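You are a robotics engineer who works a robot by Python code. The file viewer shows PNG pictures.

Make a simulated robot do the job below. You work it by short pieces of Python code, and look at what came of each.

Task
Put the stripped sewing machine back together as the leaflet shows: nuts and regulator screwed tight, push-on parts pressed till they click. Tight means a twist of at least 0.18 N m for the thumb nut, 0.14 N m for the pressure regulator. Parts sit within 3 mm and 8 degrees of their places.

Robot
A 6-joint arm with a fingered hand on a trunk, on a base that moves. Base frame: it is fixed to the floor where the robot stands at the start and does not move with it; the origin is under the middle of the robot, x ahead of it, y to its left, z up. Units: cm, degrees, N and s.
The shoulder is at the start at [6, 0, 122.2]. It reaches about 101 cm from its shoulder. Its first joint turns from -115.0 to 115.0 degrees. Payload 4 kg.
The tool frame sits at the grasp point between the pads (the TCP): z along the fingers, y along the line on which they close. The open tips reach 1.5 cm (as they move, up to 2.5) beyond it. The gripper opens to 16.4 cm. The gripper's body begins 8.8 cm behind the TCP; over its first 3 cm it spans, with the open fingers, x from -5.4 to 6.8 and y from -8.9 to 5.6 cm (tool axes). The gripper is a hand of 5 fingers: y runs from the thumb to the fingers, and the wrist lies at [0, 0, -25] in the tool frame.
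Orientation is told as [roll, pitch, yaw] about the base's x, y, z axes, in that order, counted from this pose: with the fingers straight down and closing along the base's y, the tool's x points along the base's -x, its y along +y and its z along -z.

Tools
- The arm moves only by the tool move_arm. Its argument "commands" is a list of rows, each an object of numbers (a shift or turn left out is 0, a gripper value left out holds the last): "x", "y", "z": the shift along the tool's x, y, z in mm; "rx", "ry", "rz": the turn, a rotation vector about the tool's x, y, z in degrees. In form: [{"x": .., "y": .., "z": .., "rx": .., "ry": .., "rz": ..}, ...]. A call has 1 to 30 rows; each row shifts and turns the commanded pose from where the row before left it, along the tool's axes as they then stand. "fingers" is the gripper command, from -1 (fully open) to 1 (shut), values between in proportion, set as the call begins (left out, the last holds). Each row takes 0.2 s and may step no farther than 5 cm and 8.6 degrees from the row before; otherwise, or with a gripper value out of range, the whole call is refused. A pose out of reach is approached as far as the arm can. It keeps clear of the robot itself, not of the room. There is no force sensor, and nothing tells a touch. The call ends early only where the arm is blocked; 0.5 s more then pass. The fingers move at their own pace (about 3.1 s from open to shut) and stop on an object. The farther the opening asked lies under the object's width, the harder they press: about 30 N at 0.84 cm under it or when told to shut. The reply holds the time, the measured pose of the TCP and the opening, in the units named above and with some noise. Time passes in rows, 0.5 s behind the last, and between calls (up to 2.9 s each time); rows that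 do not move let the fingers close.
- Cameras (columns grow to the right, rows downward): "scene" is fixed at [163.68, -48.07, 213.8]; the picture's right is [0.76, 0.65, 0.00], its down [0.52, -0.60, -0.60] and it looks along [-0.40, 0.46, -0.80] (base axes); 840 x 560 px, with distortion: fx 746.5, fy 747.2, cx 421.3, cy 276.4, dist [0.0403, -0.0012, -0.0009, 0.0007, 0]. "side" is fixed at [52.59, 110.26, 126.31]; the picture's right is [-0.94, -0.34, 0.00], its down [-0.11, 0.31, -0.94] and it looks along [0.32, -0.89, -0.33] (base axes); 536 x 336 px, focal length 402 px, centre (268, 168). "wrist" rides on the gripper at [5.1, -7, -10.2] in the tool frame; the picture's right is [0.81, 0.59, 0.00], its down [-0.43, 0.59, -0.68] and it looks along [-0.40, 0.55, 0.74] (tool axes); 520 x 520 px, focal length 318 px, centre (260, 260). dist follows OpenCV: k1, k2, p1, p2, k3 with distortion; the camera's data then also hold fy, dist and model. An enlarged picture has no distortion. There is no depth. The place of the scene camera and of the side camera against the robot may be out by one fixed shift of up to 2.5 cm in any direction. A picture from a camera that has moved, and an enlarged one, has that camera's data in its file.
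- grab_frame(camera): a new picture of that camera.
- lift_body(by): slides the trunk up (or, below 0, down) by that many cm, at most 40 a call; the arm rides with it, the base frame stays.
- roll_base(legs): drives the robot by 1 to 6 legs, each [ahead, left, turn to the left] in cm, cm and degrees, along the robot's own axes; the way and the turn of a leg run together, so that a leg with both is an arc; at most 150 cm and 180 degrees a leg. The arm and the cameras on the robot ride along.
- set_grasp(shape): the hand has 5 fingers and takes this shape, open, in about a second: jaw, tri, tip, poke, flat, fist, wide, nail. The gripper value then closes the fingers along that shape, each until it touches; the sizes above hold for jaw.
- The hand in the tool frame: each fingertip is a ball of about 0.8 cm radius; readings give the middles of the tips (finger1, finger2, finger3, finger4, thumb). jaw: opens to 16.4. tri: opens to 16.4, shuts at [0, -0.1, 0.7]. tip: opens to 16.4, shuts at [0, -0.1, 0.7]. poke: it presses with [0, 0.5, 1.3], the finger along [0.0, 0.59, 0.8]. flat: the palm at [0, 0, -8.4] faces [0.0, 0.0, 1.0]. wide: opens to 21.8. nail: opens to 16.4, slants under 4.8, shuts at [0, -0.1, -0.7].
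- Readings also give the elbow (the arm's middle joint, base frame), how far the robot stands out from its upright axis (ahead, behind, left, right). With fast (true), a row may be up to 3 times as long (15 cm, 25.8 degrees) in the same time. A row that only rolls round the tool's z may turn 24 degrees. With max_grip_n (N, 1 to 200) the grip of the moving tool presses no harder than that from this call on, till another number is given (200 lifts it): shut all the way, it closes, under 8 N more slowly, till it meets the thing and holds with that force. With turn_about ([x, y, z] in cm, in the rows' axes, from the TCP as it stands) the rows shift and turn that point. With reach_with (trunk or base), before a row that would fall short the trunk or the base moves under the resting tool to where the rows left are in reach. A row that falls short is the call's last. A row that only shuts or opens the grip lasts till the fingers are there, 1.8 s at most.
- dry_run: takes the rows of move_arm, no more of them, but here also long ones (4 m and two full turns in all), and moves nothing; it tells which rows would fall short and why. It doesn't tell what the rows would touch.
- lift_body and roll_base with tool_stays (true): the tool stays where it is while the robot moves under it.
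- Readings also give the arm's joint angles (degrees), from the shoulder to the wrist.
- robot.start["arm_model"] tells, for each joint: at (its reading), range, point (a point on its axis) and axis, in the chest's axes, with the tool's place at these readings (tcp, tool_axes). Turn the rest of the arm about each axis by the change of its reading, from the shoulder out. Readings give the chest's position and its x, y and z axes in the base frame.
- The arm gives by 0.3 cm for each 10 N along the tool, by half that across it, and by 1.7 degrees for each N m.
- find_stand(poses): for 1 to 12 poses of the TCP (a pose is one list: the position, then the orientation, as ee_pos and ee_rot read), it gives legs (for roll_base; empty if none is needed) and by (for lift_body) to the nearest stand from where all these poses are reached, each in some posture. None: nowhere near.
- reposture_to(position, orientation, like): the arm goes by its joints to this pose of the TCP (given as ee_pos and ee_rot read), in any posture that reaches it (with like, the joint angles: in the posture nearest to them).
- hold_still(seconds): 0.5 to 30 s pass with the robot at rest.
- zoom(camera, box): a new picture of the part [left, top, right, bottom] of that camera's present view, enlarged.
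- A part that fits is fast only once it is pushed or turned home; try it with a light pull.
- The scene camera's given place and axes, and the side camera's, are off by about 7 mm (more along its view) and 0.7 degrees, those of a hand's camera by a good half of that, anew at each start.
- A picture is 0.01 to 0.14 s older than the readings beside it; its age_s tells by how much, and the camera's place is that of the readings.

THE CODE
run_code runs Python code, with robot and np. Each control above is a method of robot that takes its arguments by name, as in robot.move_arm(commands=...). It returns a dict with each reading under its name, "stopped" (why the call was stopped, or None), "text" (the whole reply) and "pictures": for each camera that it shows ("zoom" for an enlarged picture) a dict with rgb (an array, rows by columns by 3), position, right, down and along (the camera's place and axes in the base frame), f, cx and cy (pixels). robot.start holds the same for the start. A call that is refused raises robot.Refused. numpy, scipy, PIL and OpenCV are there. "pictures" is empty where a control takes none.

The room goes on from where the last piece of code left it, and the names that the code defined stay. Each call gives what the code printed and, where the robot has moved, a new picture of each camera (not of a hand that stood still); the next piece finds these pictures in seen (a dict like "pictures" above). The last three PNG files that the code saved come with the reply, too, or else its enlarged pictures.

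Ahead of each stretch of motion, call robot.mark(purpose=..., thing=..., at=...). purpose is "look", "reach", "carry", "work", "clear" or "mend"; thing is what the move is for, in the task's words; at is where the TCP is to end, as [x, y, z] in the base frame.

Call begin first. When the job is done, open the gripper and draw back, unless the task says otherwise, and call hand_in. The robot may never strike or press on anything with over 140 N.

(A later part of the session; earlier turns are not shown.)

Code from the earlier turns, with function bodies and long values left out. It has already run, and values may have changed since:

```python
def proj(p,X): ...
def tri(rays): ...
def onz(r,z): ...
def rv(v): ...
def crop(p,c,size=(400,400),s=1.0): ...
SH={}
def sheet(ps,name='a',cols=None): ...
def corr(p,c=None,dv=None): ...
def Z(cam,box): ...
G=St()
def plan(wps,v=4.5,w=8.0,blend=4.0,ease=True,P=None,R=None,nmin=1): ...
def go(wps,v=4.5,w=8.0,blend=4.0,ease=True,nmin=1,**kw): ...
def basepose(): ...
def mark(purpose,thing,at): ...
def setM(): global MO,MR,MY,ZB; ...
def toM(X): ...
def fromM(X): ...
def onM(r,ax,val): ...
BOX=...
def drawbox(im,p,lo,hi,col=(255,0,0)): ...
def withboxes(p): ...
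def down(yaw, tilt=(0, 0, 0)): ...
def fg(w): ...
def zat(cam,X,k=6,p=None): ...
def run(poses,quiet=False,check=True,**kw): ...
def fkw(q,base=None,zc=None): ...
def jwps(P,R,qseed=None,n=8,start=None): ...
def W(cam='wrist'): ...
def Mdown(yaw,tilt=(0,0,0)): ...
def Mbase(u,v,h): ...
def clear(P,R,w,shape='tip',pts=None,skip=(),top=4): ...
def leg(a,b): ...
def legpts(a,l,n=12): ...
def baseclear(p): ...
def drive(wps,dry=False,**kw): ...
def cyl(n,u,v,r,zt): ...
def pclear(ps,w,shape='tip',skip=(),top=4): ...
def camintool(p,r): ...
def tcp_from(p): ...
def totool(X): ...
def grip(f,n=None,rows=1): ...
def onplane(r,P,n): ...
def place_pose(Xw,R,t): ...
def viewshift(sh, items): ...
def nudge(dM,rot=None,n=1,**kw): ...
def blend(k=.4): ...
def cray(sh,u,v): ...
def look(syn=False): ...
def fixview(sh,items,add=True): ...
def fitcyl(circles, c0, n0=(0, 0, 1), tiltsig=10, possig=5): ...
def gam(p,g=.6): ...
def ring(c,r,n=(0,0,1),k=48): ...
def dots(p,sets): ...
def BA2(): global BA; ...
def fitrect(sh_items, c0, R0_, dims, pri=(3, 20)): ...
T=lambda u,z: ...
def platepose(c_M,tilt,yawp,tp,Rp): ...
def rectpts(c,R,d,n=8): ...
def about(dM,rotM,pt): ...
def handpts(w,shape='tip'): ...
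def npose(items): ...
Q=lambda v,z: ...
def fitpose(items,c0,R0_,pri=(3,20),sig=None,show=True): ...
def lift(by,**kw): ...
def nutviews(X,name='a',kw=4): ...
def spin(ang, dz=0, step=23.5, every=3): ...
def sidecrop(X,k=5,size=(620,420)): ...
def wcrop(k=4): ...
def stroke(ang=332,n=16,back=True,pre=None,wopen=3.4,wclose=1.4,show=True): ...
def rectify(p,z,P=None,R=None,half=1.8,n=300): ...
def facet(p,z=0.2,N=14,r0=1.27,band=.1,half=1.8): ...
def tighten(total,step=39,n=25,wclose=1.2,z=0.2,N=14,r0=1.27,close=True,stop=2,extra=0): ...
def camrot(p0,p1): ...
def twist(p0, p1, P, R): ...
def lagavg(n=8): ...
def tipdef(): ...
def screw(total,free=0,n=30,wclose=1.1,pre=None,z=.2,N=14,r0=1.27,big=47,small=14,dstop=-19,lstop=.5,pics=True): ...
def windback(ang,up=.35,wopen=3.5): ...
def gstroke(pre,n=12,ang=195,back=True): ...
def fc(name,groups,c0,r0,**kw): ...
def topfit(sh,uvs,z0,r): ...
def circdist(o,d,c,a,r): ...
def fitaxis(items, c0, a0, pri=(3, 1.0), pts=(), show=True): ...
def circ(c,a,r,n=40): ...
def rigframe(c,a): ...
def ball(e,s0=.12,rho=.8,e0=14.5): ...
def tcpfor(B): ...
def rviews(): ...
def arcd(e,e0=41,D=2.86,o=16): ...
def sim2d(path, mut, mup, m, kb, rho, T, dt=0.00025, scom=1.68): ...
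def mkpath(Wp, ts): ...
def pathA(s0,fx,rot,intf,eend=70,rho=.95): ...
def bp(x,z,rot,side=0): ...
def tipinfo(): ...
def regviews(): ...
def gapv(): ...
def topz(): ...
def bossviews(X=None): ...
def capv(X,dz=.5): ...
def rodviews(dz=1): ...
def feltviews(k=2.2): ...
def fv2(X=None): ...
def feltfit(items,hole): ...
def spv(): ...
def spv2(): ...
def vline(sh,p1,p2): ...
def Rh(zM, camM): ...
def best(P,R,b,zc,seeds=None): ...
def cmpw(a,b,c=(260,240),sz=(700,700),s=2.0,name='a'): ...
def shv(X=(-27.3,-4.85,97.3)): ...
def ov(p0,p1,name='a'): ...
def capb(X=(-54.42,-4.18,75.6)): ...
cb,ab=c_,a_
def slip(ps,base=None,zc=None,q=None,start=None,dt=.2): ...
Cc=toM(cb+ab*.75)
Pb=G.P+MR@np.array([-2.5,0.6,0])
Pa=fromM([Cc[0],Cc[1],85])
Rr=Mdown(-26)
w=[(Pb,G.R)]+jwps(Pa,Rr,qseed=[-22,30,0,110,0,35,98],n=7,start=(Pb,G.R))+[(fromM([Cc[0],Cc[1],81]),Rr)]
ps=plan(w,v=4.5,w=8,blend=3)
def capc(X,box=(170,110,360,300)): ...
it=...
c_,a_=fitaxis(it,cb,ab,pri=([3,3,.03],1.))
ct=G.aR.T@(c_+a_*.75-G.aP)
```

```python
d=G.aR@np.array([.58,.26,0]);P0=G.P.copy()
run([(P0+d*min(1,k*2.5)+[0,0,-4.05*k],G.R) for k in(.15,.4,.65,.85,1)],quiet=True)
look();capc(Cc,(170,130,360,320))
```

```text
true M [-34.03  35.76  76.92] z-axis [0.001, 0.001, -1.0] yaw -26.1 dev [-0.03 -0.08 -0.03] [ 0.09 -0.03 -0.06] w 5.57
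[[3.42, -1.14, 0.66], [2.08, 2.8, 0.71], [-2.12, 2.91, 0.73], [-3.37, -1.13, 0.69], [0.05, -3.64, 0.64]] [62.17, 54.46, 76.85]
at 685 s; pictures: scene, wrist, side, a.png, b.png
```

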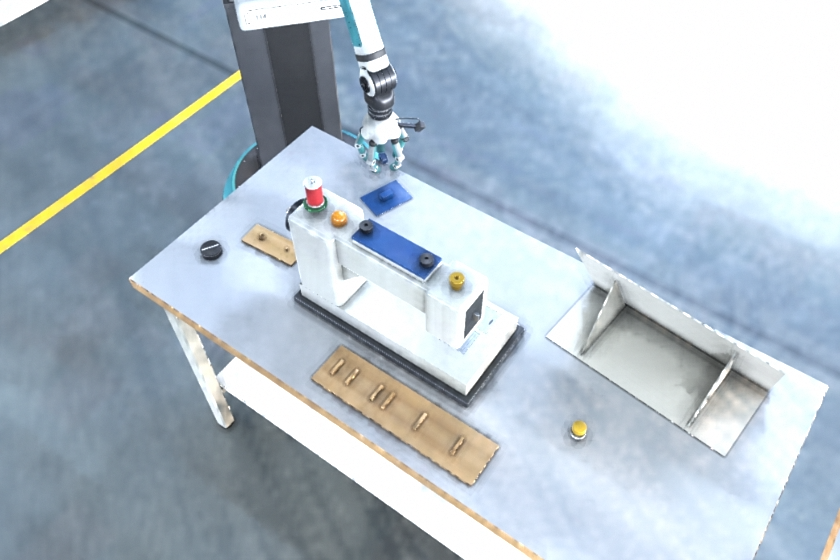

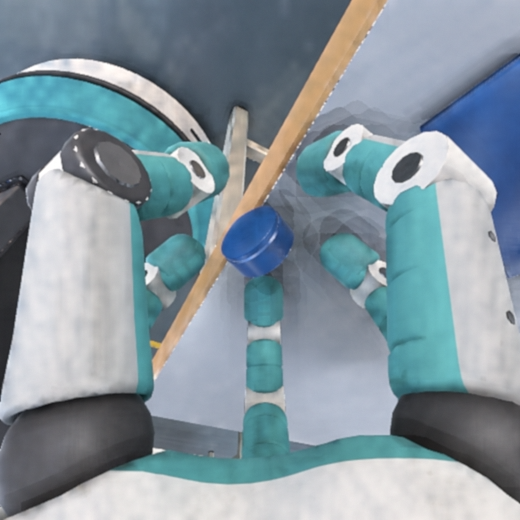

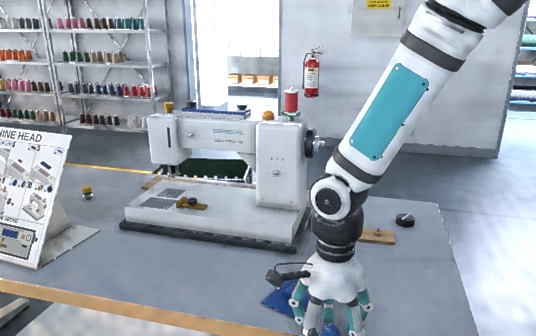

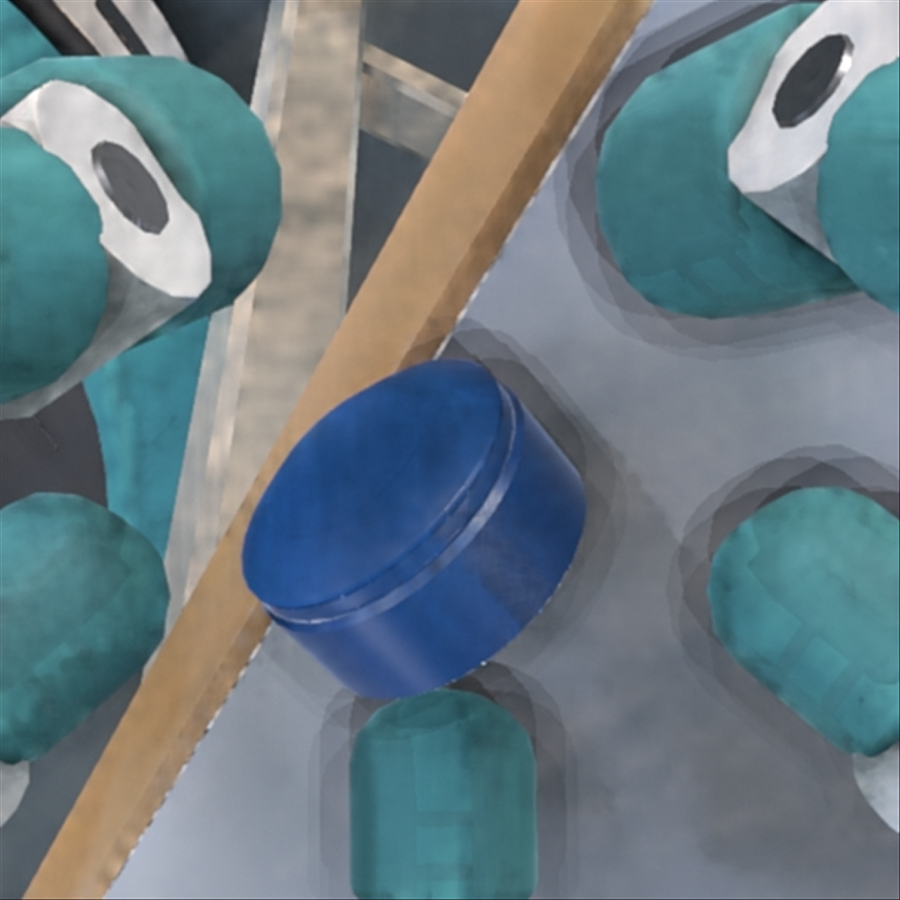

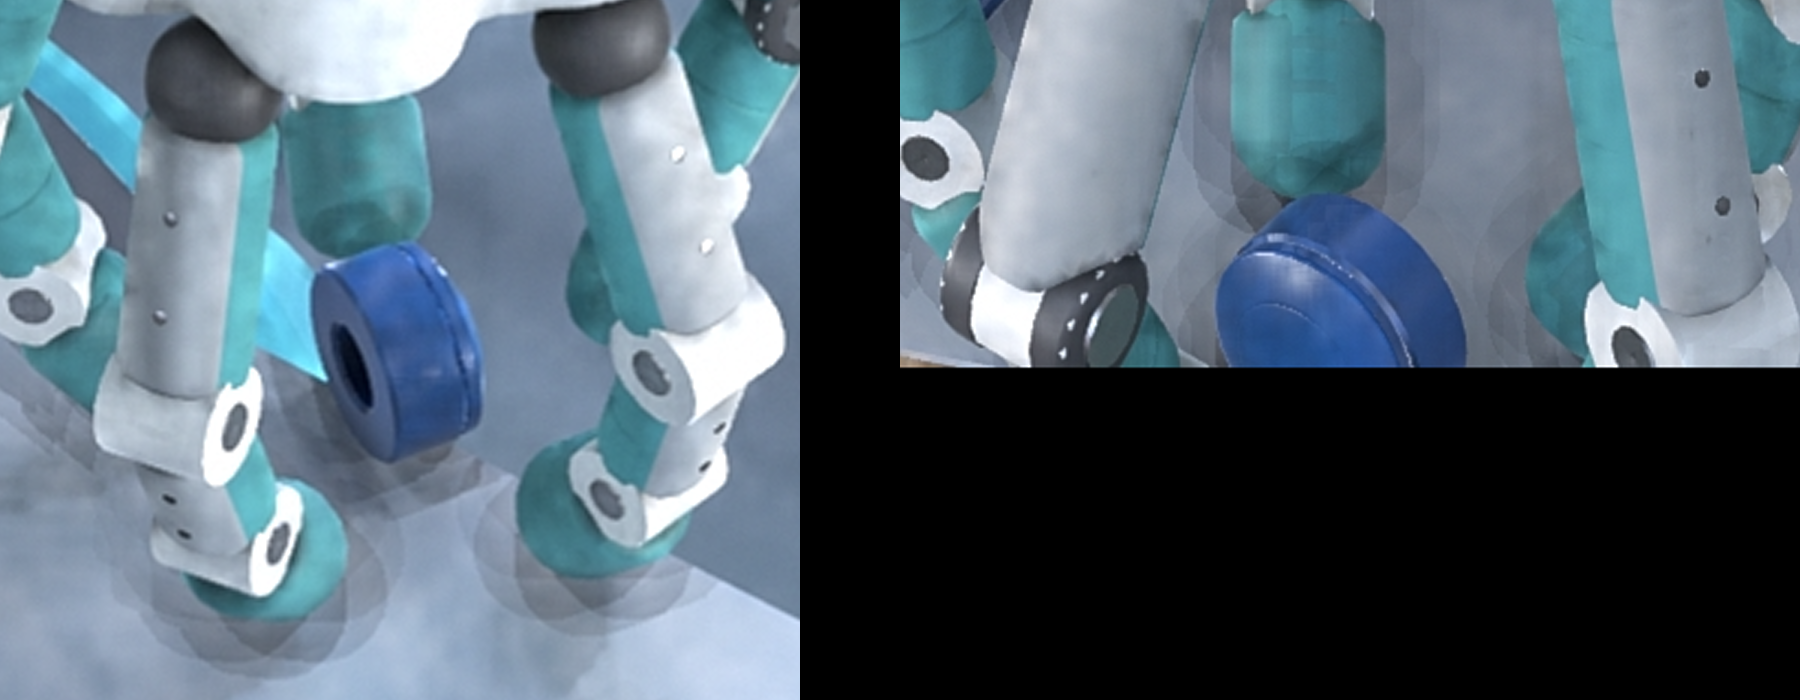

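```python
it=[('a',[(243,555),(460,360),(400,373),(300,440),(262,495)],1.33,1.42),('a',[(270,617),(320,626),(425,575),(503,490),(521,410)],1.06,1.46),('a',[(385,698),(430,692),(487,663),(555,590),(585,510)],0,1.46)]
c_,a_=fitaxis(it,cb,ab,pri=([3,3,.03],1.))
ct=G.aR.T@(c_+a_*.75-G.aP);print('tool',ct,G.aR.T@a_)
if abs(ct[0]+.2)<.2 and abs(ct[1]+.35)<.25:
    nudge([0,0,-.2],n=1,fingers=1,max_grip_n=6)
    grip(1,6,rows=1)
    look();capc(Cc,(170,130,360,320))
```

```text
axis c [-34.62  35.36  76.32] dir [0.473, 0.88, 0.025] azim 61.7 elev 1.4 res 0.050
tool [-0.32 -0.14  0.58] [ 0.04 -1.   -0.02]
  w 1.84 [[2.14, -0.75, 0.71], [1.03, 1.39, 0.81], [-1.07, 1.34, 0.83], [-2.04, -0.7, 0.86], [0.05, -1.8, 0.71]] None 686.4
  true M [-33.84  35.94  76.7 ] z-axis [0.001, 0.005, -1.0] yaw -26.1 dev [ 0.16  0.1  -0.05] [ 0.28 -0.07 -0.11] w 1.84
[[2.14, -0.75, 0.71], [1.03, 1.39, 0.81], [-1.07, 1.34, 0.83], [-2.04, -0.7, 0.86], [0.05, -1.8, 0.71]] [62.25, 54.49, 76.77]
at 686 s; pictures: scene, wrist, side, a.png, b.png
```

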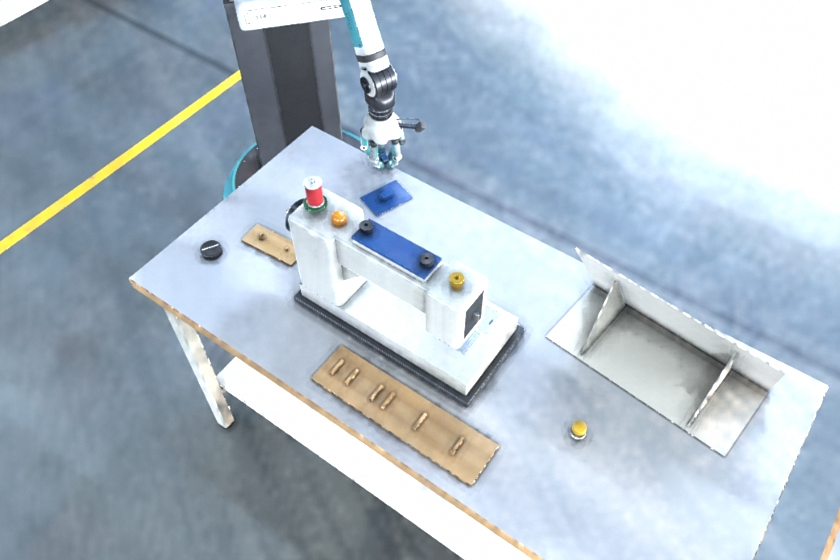

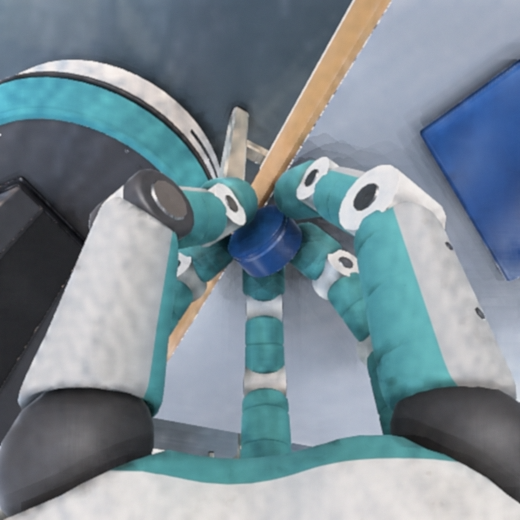

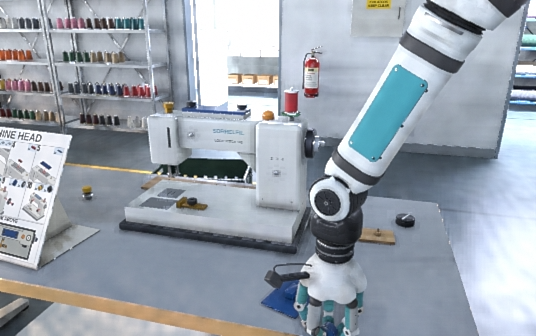

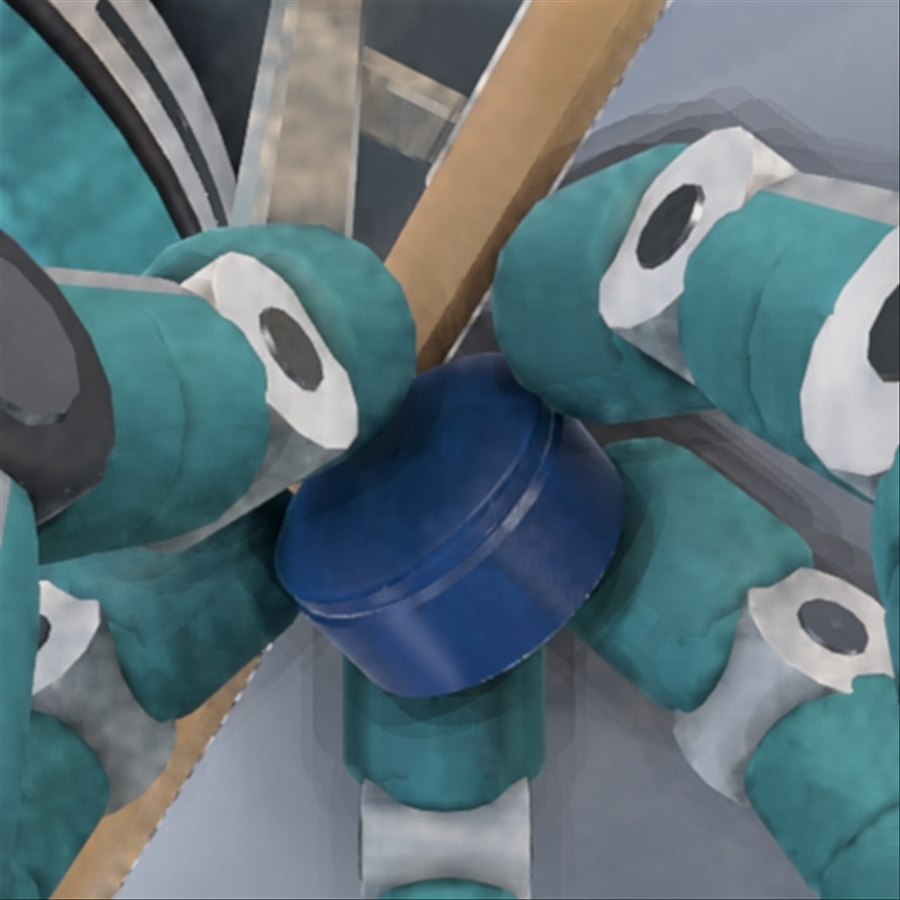

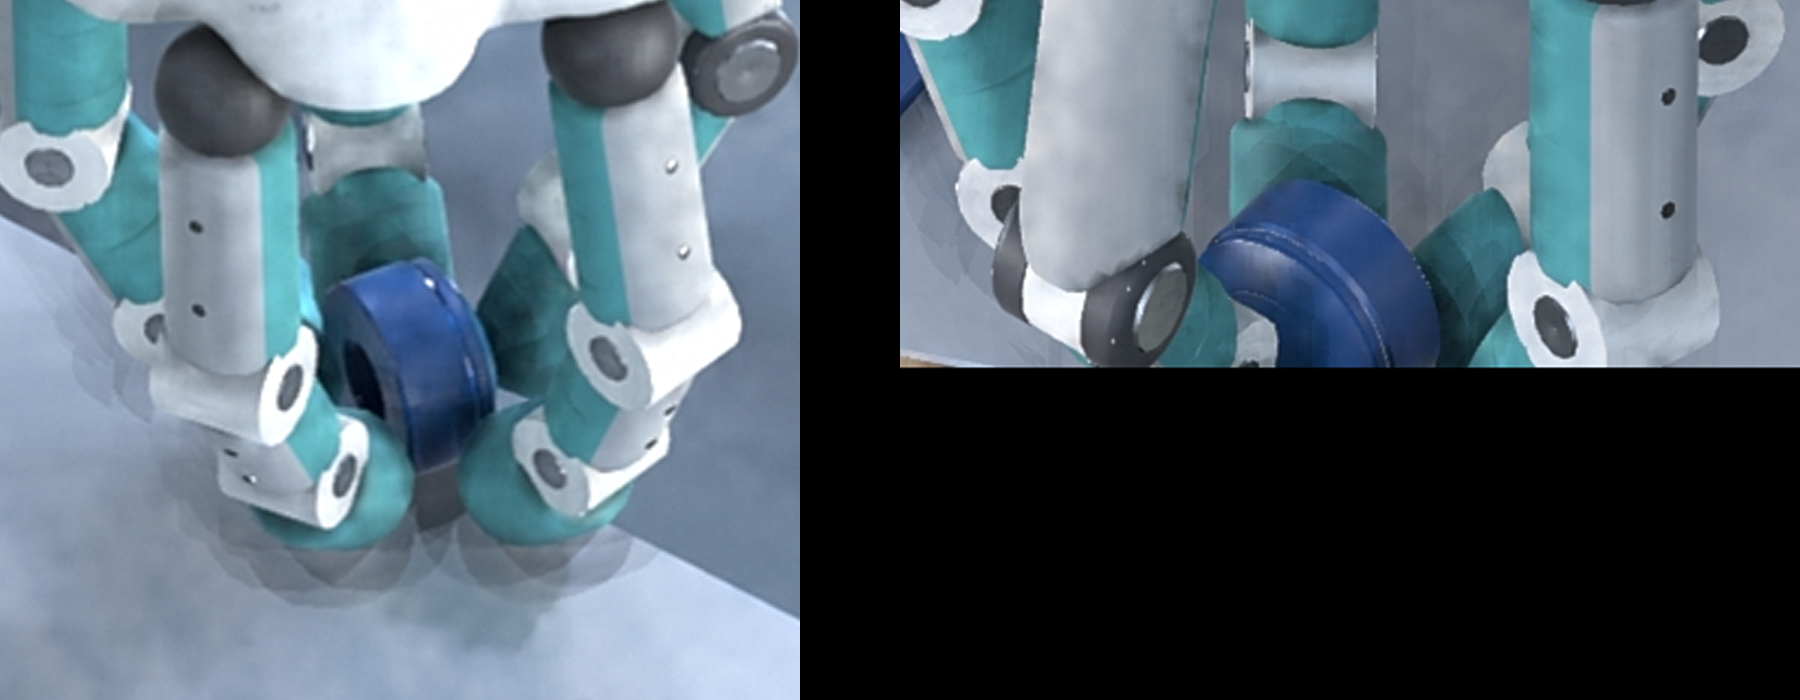

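```python
G.zref=SH['a'][0][0]
ax=G.R[:,0].copy()
def tiltR(t): return rv(ax*t)@G.R
print((tiltR(42)[:,2]@MR).round(2))
p0=toM(G.P)
w=[(fromM(p0+[-1.0,-2.2,.7]),tiltR(3)),(fromM([-38.5,28,78.4]),tiltR(22)),(fromM([-41,22.5,77.9]),tiltR(40)),(fromM([-41.2,22,77.42]),tiltR(42))]
ps=plan(w,v=1.3,w=2.6,blend=2)
BOX['fplate']=([-31.3,19.8,74.7],[-20.3,33,75.15])
pclear(ps,1.8,'jaw',top=5);print('slip',slip(ps)*.019)
```

```text
[ 0.29  0.6  -0.74]
19 rows, ikerr 0.00 q end [13. 58.  0. 93. 43. 60. 30.] min [-21.  44.   0.  93.   2.  27.  30.] max [ 13.  58.   0. 109.  43.  60.  95.] [(0.3, 'table', 'f2', 18), (0.3, 'table', 'f3', 18), (0.58, 'table', 'f1', 0), (0.58, 'table', 'f4', 0), (0.65, 'table', 'thumb', 0)]
slip [-0.06  0.04  0.07]
at 686 s; pictures: none, as the robot has not moved
```

```python
mark('mend','blue cap',w[-1][0])
run(ps)
look();capc((-41.2,22,76.5),(170,130,360,320));ov(G.zref,SH['a'][0][0],'c')
```

```text
t 690.7 pos [55.97 40.16 77.5 ] rot [-42.2, 0.0, 159.2] w 1.8 err [-0.26  0.17  0.08] [ 0.19 -0.07 -0.  ] q [13.5, 57.5, 0.0, 93.6, 43.1, 60.2, 29.4] stop None
  true M [-41.42  22.13  77.51] z-axis [0.293, 0.606, -0.74] yaw -26.0 dev [-0.22  0.13  0.09] [0.32 0.01 0.01] w 1.8
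[[2.07, -0.69, 0.67], [0.79, 1.16, 0.67], [-0.8, 1.16, 0.7], [-1.84, -0.61, 0.71], [-0.03, -1.59, 0.62]] [55.97, 40.16, 77.5]
at 691 s; pictures: scene, wrist, side, a.png, b.png, c.png
```

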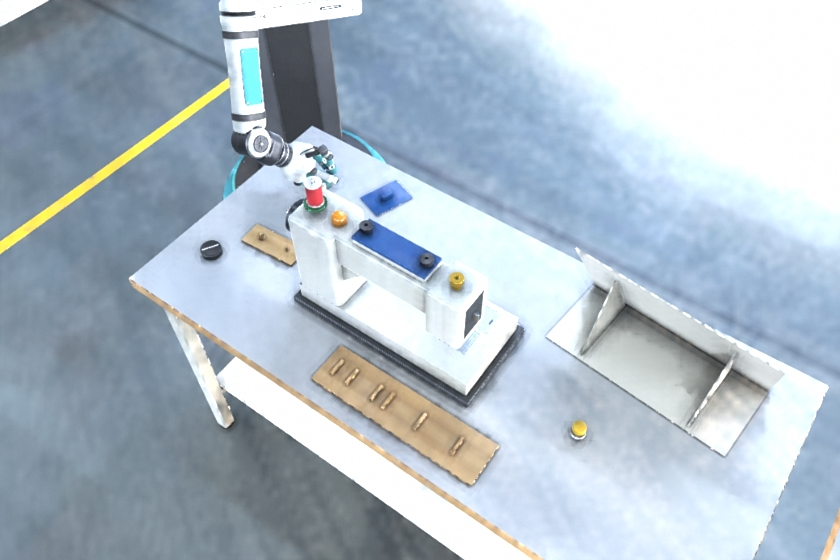

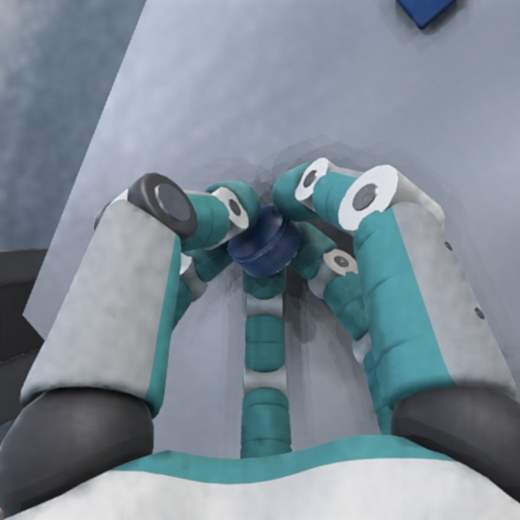

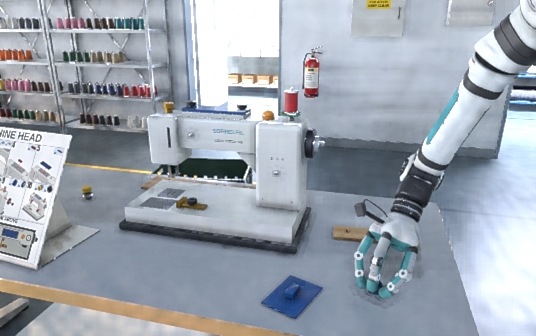

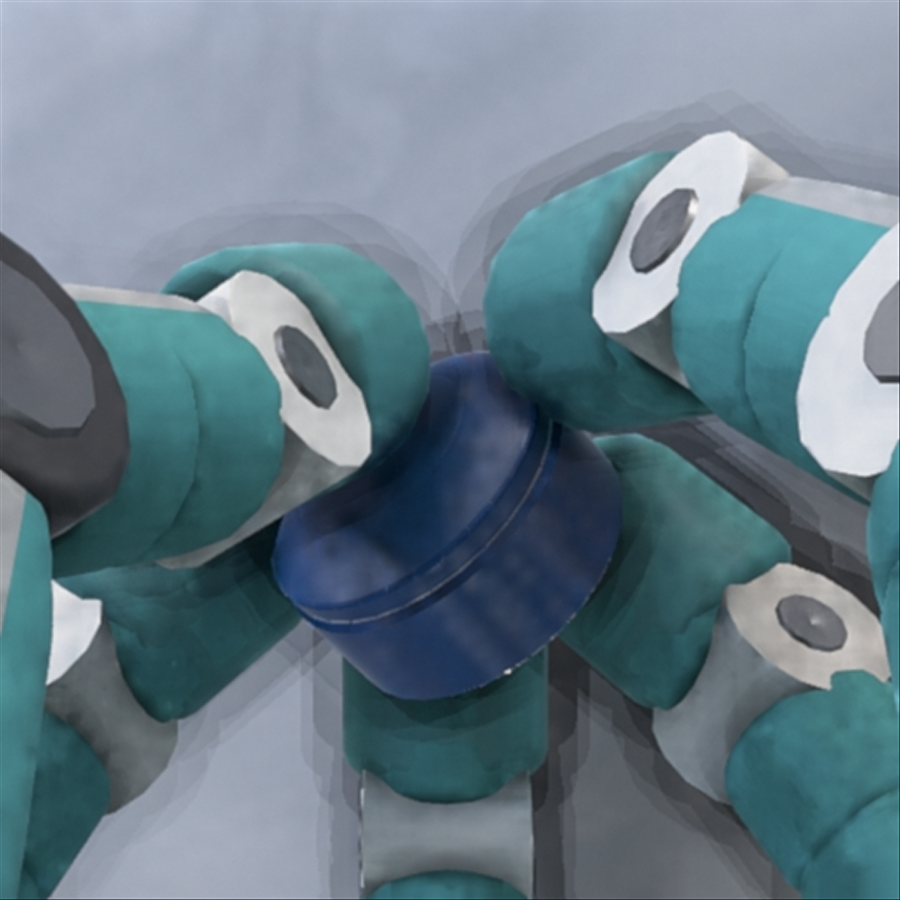

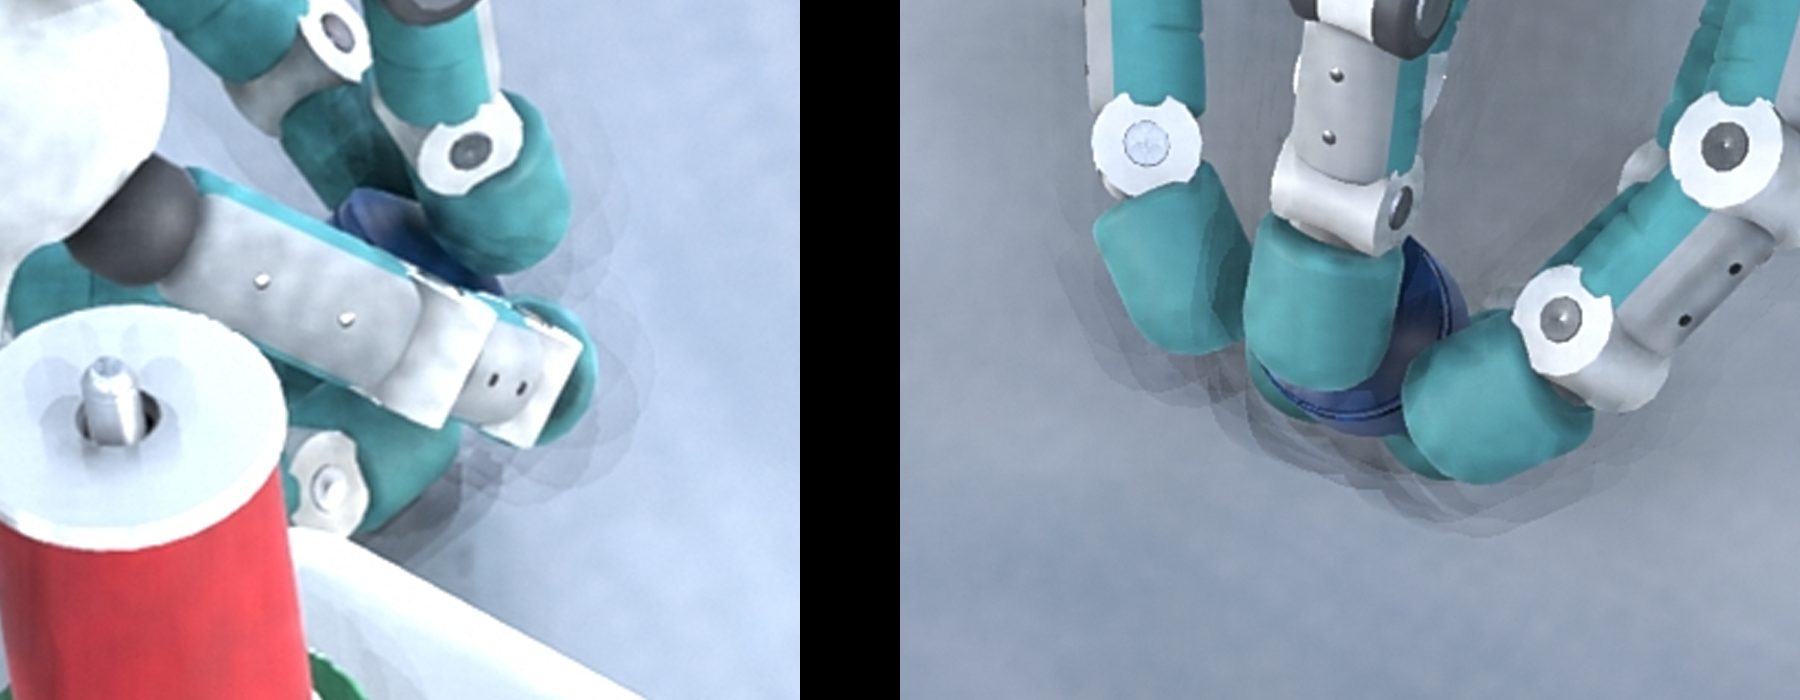

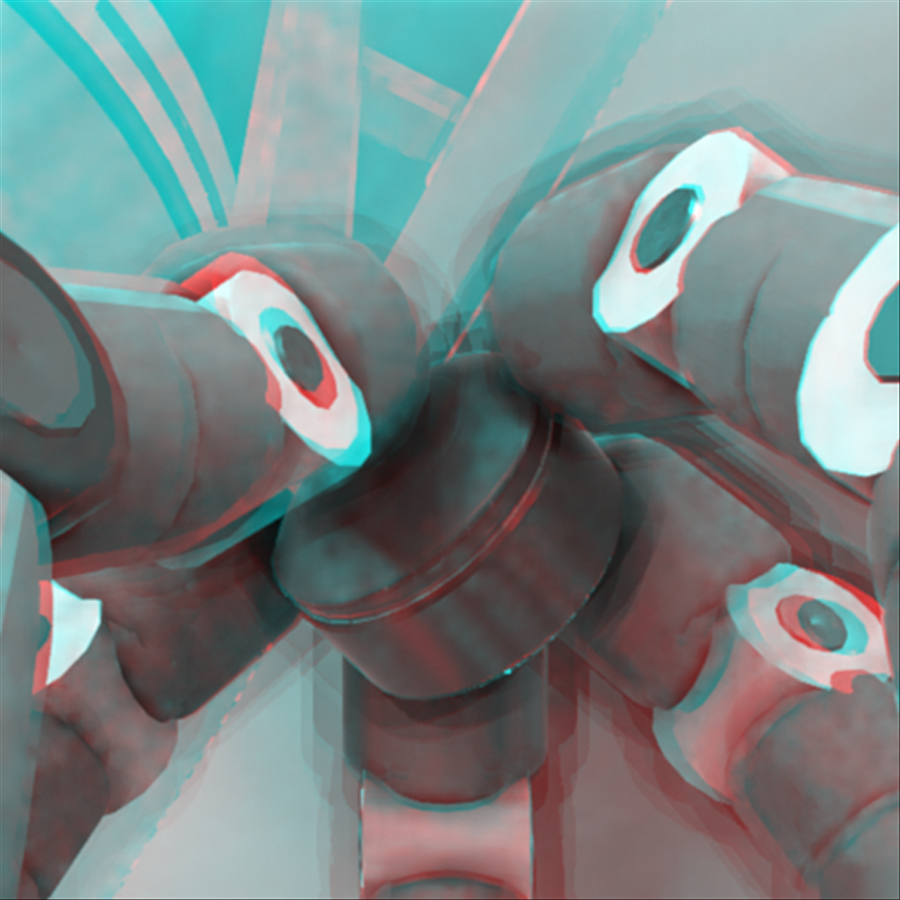

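```python
P0=G.P.copy()
run([(P0+[0,0,dz],G.R) for dz in(-.05,.2,.55,.9,1.2)],quiet=True,fingers=fg(7.0))
look();capc((-41.5,21.3,75.7),(150,130,380,360))
```

```text
true M [-41.23  22.09  79.09] z-axis [0.295, 0.602, -0.742] yaw -26.0 dev [-0.03  0.09  0.47] [ 0.03 -0.06 -0.04] w 7.06
[[4.12, -1.32, 0.75], [2.85, 3.97, 0.76], [-2.82, 3.95, 0.81], [-4.07, -1.29, 0.73], [0.03, -4.27, 0.7]] [56.38, 39.9, 79.2]
at 694 s; pictures: scene, wrist, side, a.png, b.png
```

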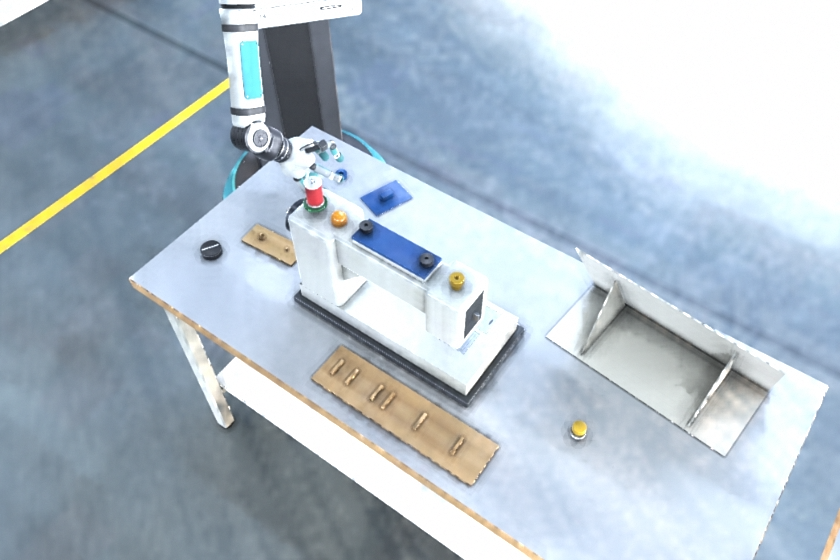

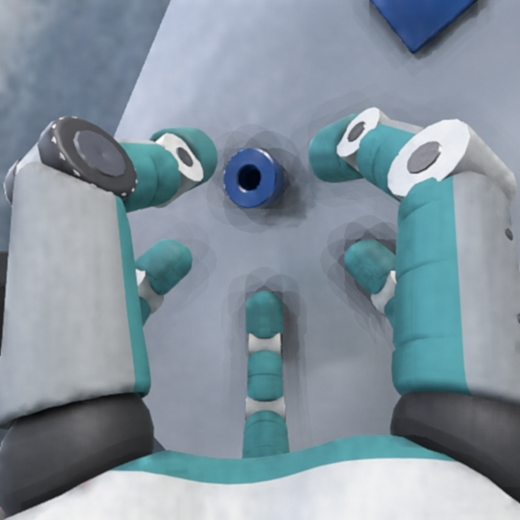

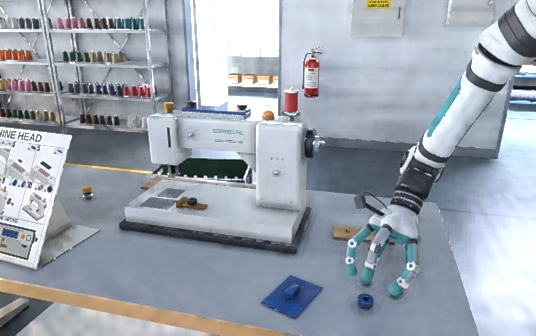

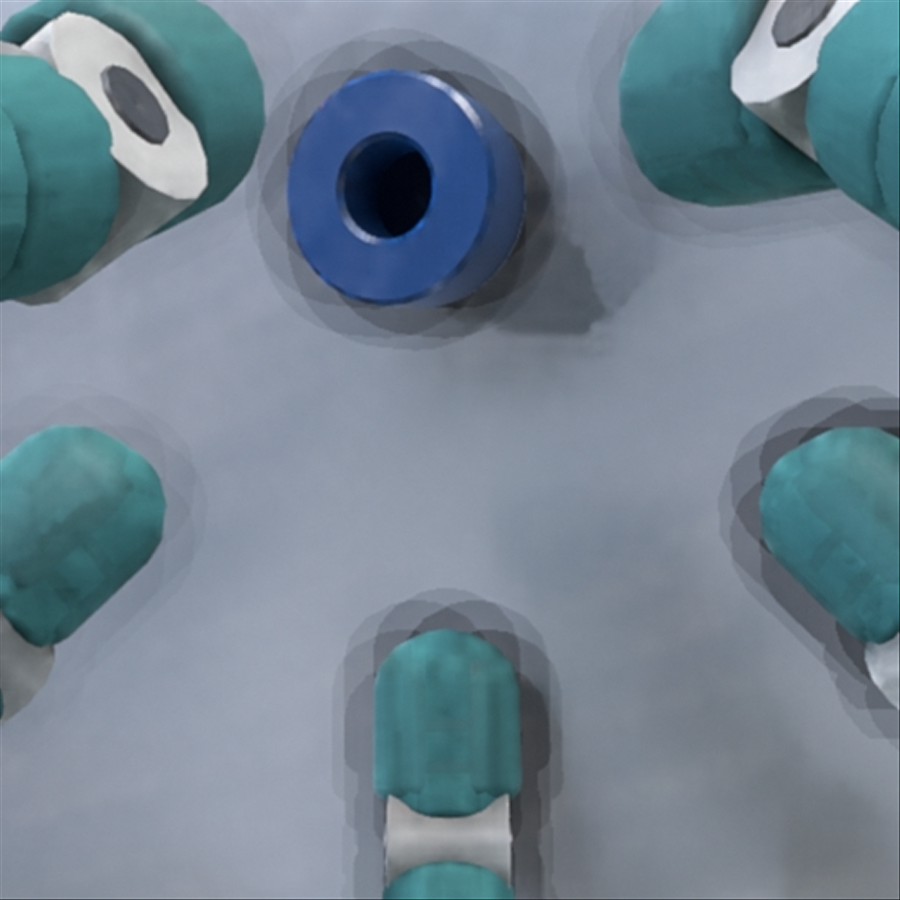

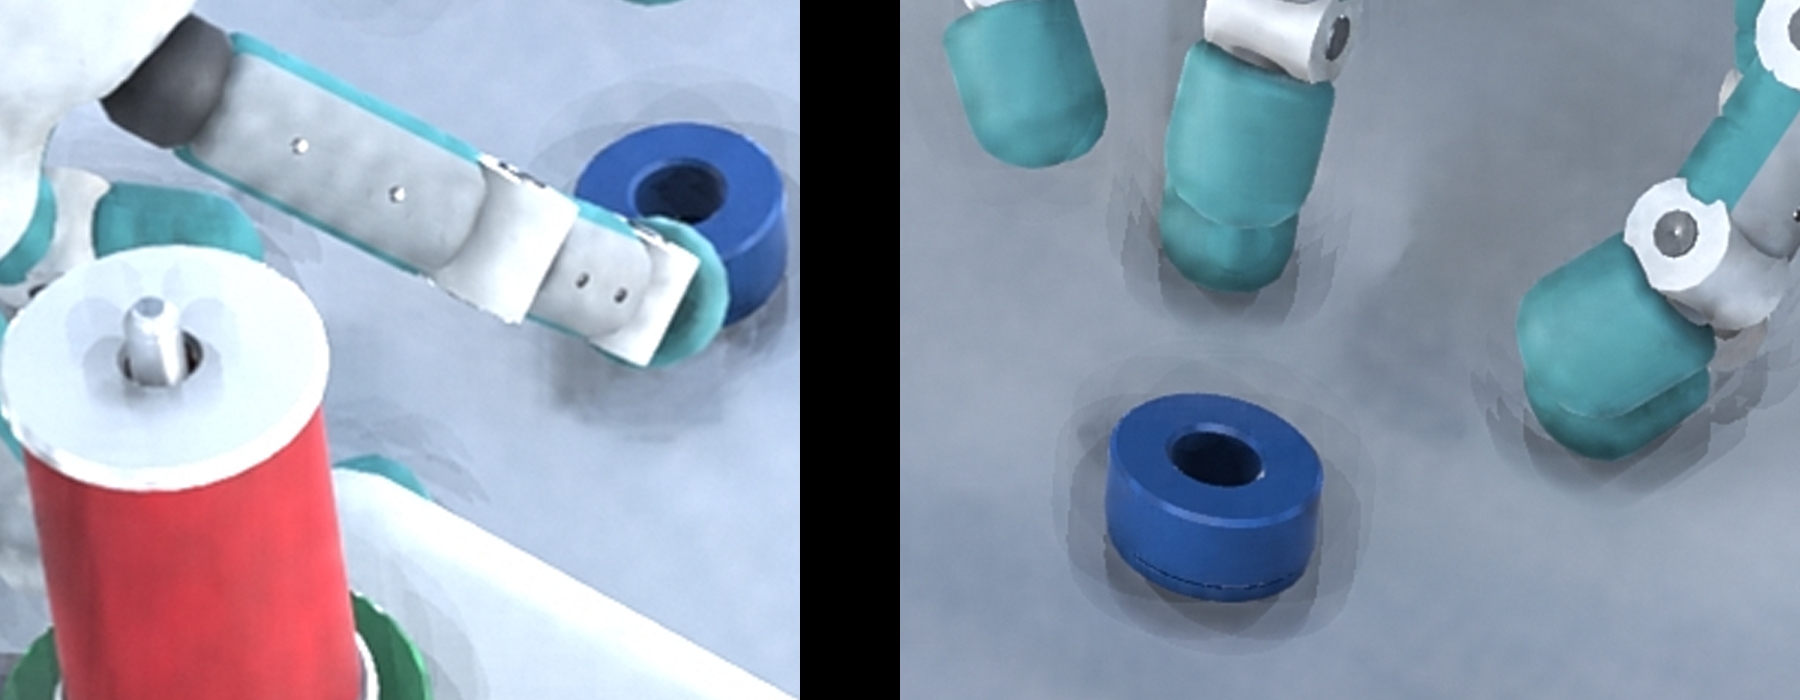

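```python
for zz in(76.35,76.45):
    c1,r1=fc('wrist top',[('a',[(390,68),(288,185),(385,304),(496,185),(318,103),(465,270)])],fromM([-39,25.6,zz]),1.46,fixz=zz)
    c2,r2=fc('side top',[('b',[(1195,394),(1110,452),(1235,525),(1322,472),(1150,505),(1290,420)])],fromM([-39,25.6,zz]),1.46,fixz=zz)
print('tri',toM(tri([cray('a',385,186),cray('b',1216,455),cray('b',682,191)])[0]))
for w_ in(5.3,7):
    S=handpts(w_,'jaw');print(S[S[:,4]==1][[0,5,11,17],:4].round(2).tolist())
print(G.r['joint angles'])
```

```text
wrist top [-39.65  25.56  76.35] 1.52 0.022
side top [-39.61  25.32  76.35] 1.503 0.037
wrist top [-39.63  25.51  76.45] 1.51 0.022
side top [-39.61  25.45  76.45] 1.5 0.037
tri [-39.63  25.49  76.55]
[[2.53, 3.48, -8.3, 1.3], [3.44, 4.73, -3.79, 1.25], [2.8, 3.85, -0.99, 1.1], [2.03, 2.79, 0.7, 0.98]]
[[2.53, 3.48, -8.3, 1.3], [3.58, 4.92, -3.88, 1.25], [3.15, 4.33, -1.06, 1.1], [2.53, 3.48, 0.7, 0.98]]
[13.3, 55.5, 0.0, 94.3, 42.7, 61.0, 30.4]
at 694 s; pictures: none, as the robot has not moved
```

```python
R00=Mdown(-26);axx=R00[:,0].copy();fdir=MR@np.array([np.cos(np.radians(64)),np.sin(np.radians(64)),0])
def Rt(t): return rv(axx*t)@R00
def mch(r): return np.array([0,.809*(r+.3),.88])
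def chpose(X,t,r=3.8): return (X-Rt(t)@mch(r),Rt(t))
capX=fromM([-39.62,25.48,74.75])
print('chord now',toM(G.P+G.R@mch(4.3)))
w=[chpose(capX-fdir*4.2+[0,0,1.6],50),chpose(capX-fdir*2.6+[0,0,1.4],60),chpose(capX-fdir*1.25+[0,0,1.2],62)]
ps=plan(w,v=2.0,w=6,blend=1)
pclear(ps,6.0,'jaw',top=6)
mark('mend','blue cap',w[-1][0])
run(ps,fingers=fg(6.0),max_grip_n=5)
look();capc((-39.9,24.9,76),(160,150,390,380))
```

```text
chord now [-42.15  20.04  75.48]
5 rows, ikerr 0.00 q end [15. 66.  0. 86. 52. 78. 24.] min [14. 58.  0. 86. 44. 64. 24.] max [16. 66.  0. 92. 52. 78. 29.] [(0.39, 'table', 'f2', 4), (0.39, 'table', 'f3', 4), (3.65, 'table', 'f1', 0), (3.65, 'table', 'f4', 0), (4.05, 'table', 'palm', 4), (5.52, 'table', 'thumb', 0)]
t 695.1 pos [57.33 43.07 79.3 ] rot [-61.9, -0.2, 159.4] w 5.91 err [ 0.01 -0.09  0.01] [-0.02  0.22  0.2 ] q [15.3, 65.3, 0.0, 87.2, 51.5, 77.6, 24.2] stop None
  true M [-39.86  24.93  79.32] z-axis [0.386, 0.793, -0.471] yaw -26.0 dev [-0.03 -0.13  0.03] [-0.04  0.08  0.01] w 5.91
[[3.61, -1.26, 0.7], [2.19, 3.14, 0.73], [-2.25, 3.09, 0.7], [-3.59, -1.09, 0.72], [-0.03, -3.8, 0.79]] [57.33, 43.07, 79.3]
at 695 s; pictures: scene, wrist, side, a.png, b.png
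```

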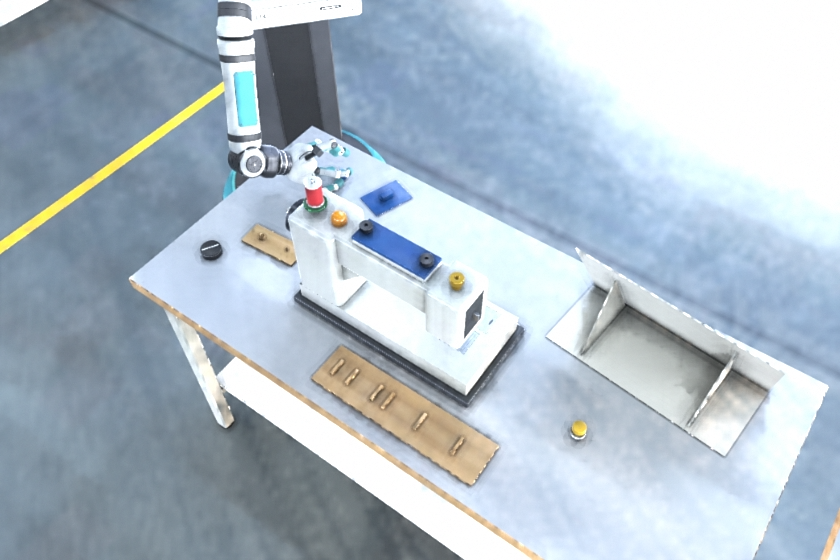

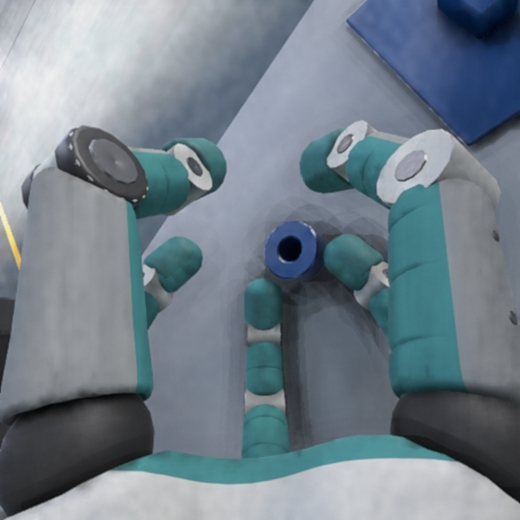

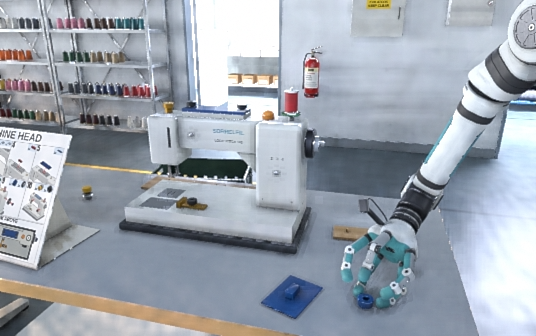

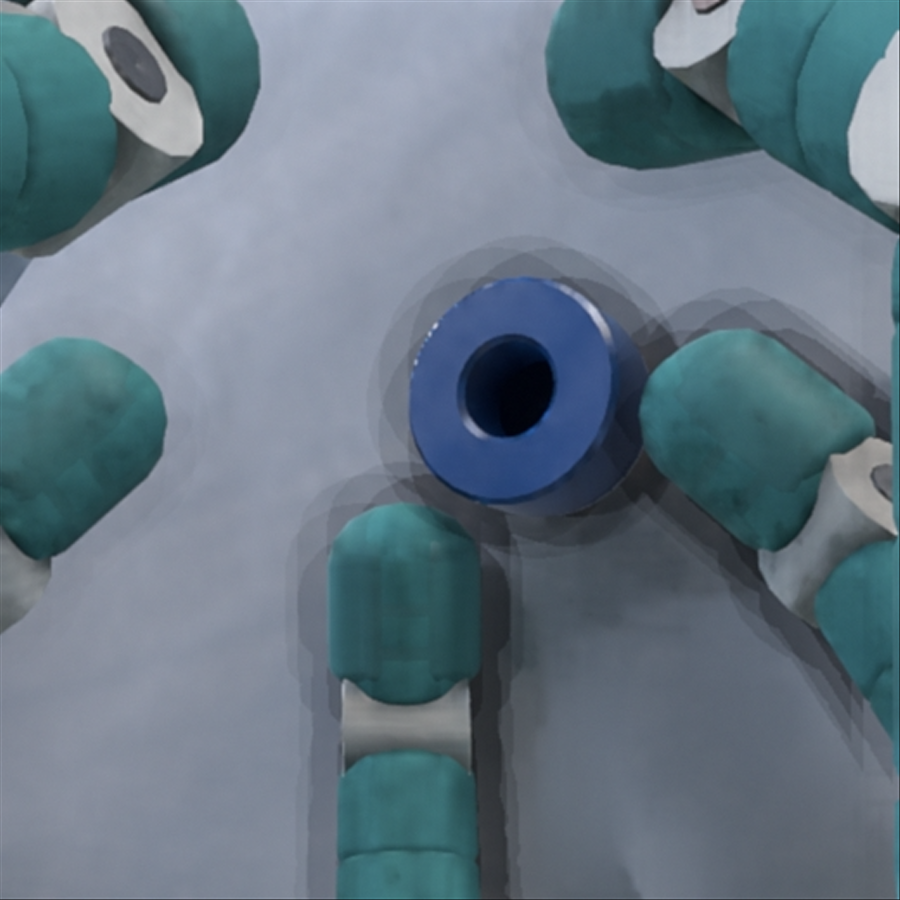

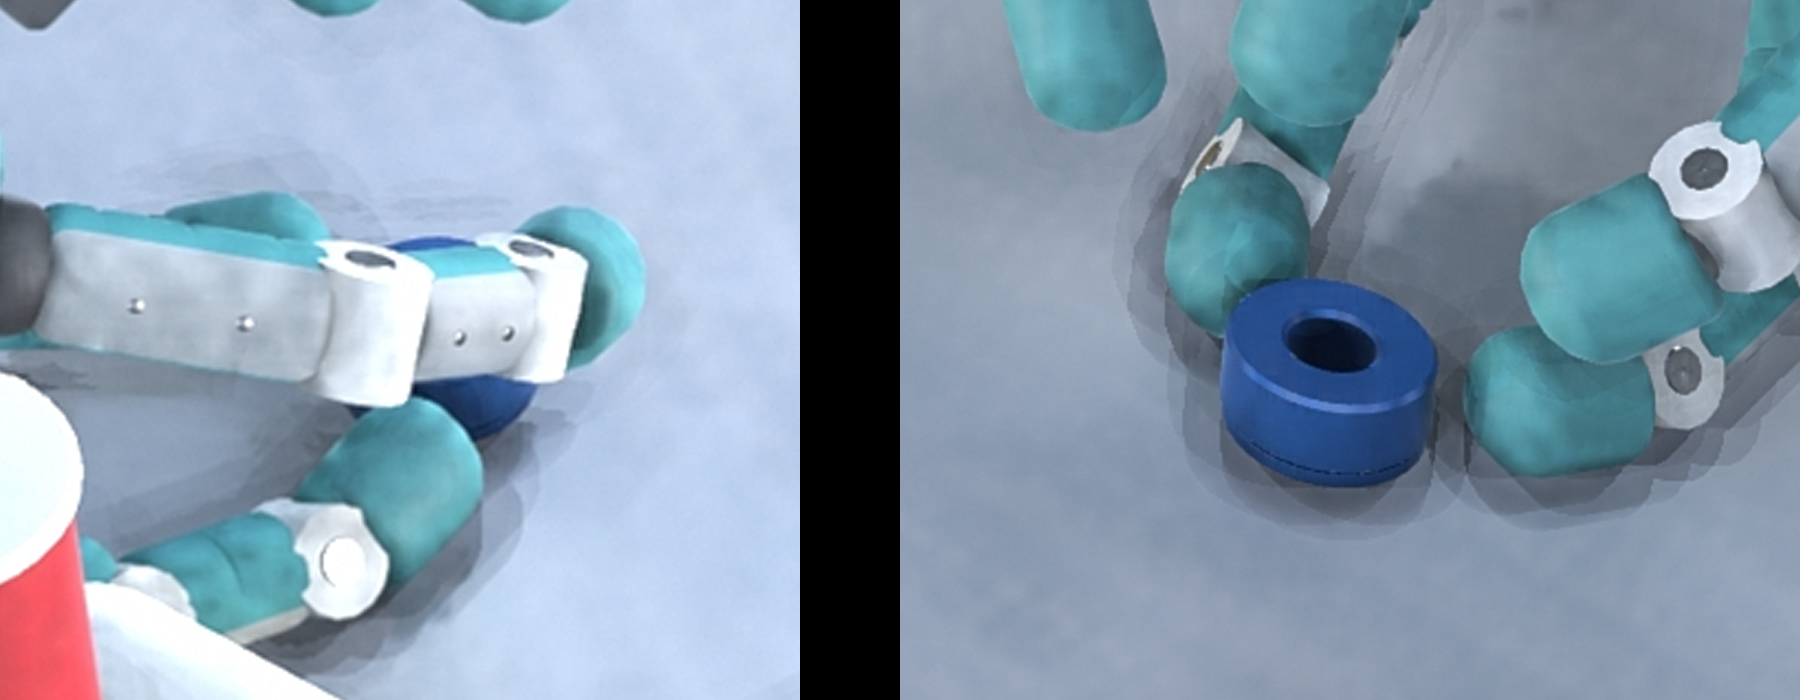

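```python
p2=tri([cray('a',725,412),cray('b',1237,270),cray('b',410,475)]);p3=tri([cray('a',405,578),cray('b',1535,402)])
print(p2[1],p3[1])
c1,r1=fc('wrist top',[('a',[(525,277),(409,405),(500,504),(617,375),(435,325),(580,470)])],capX+[0,0,1.73],1.5,fixz=76.48)
for n_,p in(('f2',p2[0]),('f3',p3[0])):
    d=p-c1;print(n_,toM(p),'lat %.2f fwd %.2f h %.2f dist %.2f'%(d@axx,d@fdir,p[2]-74.75,np.hypot(d@axx,d@fdir)),'tool',G.aR.T@(p-G.aP))
q=corr(SH['a'][0][0]);print('pad radius',75/q['f']*np.linalg.norm(p3[0]-q['position']),80/q['f']*np.linalg.norm(p2[0]-q['position']))
```

```text
[0.12 0.05 0.1 ] [0. 0.]
wrist top [-39.54  25.42  76.48] 1.495 0.012
f2 [-38.2   23.17  75.85] lat 2.19 fwd -1.43 h 1.10 dist 2.62 tool [2.27 3.46 0.88]
f3 [-42.5   25.21  75.86] lat -2.56 fwd -1.49 h 1.11 dist 2.96 tool [-2.49  3.48  0.83]
pad radius 1.0314306981872532 1.0054713651115068
at 695 s; pictures: none, as the robot has not moved
```

```python
go([(G.P+fdir*.5+axx*.17,G.R)],ease=False,nmin=2,quiet=True)
grip(1,5,rows=2)
look();capc((-39.9,24.9,76),(160,150,390,380))
```

```text
w 0.81 [[0.5, 0.43, 0.88], [1.84, 1.81, 0.54], [-1.89, 2.09, 0.51], [-0.62, 0.28, 1.01], [-0.01, -0.66, 0.73]] None 701.2
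  true M [-39.52  25.4   79.28] z-axis [0.386, 0.793, -0.471] yaw -26.0 dev [-0.06 -0.03 -0.01] [-0.09  0.09  0.03] w 0.81
[[0.5, 0.43, 0.88], [1.84, 1.81, 0.54], [-1.89, 2.09, 0.51], [-0.62, 0.28, 1.01], [-0.01, -0.66, 0.73]] [57.63, 43.46, 79.35]
at 702 s; pictures: scene, wrist, side, a.png, b.png
```

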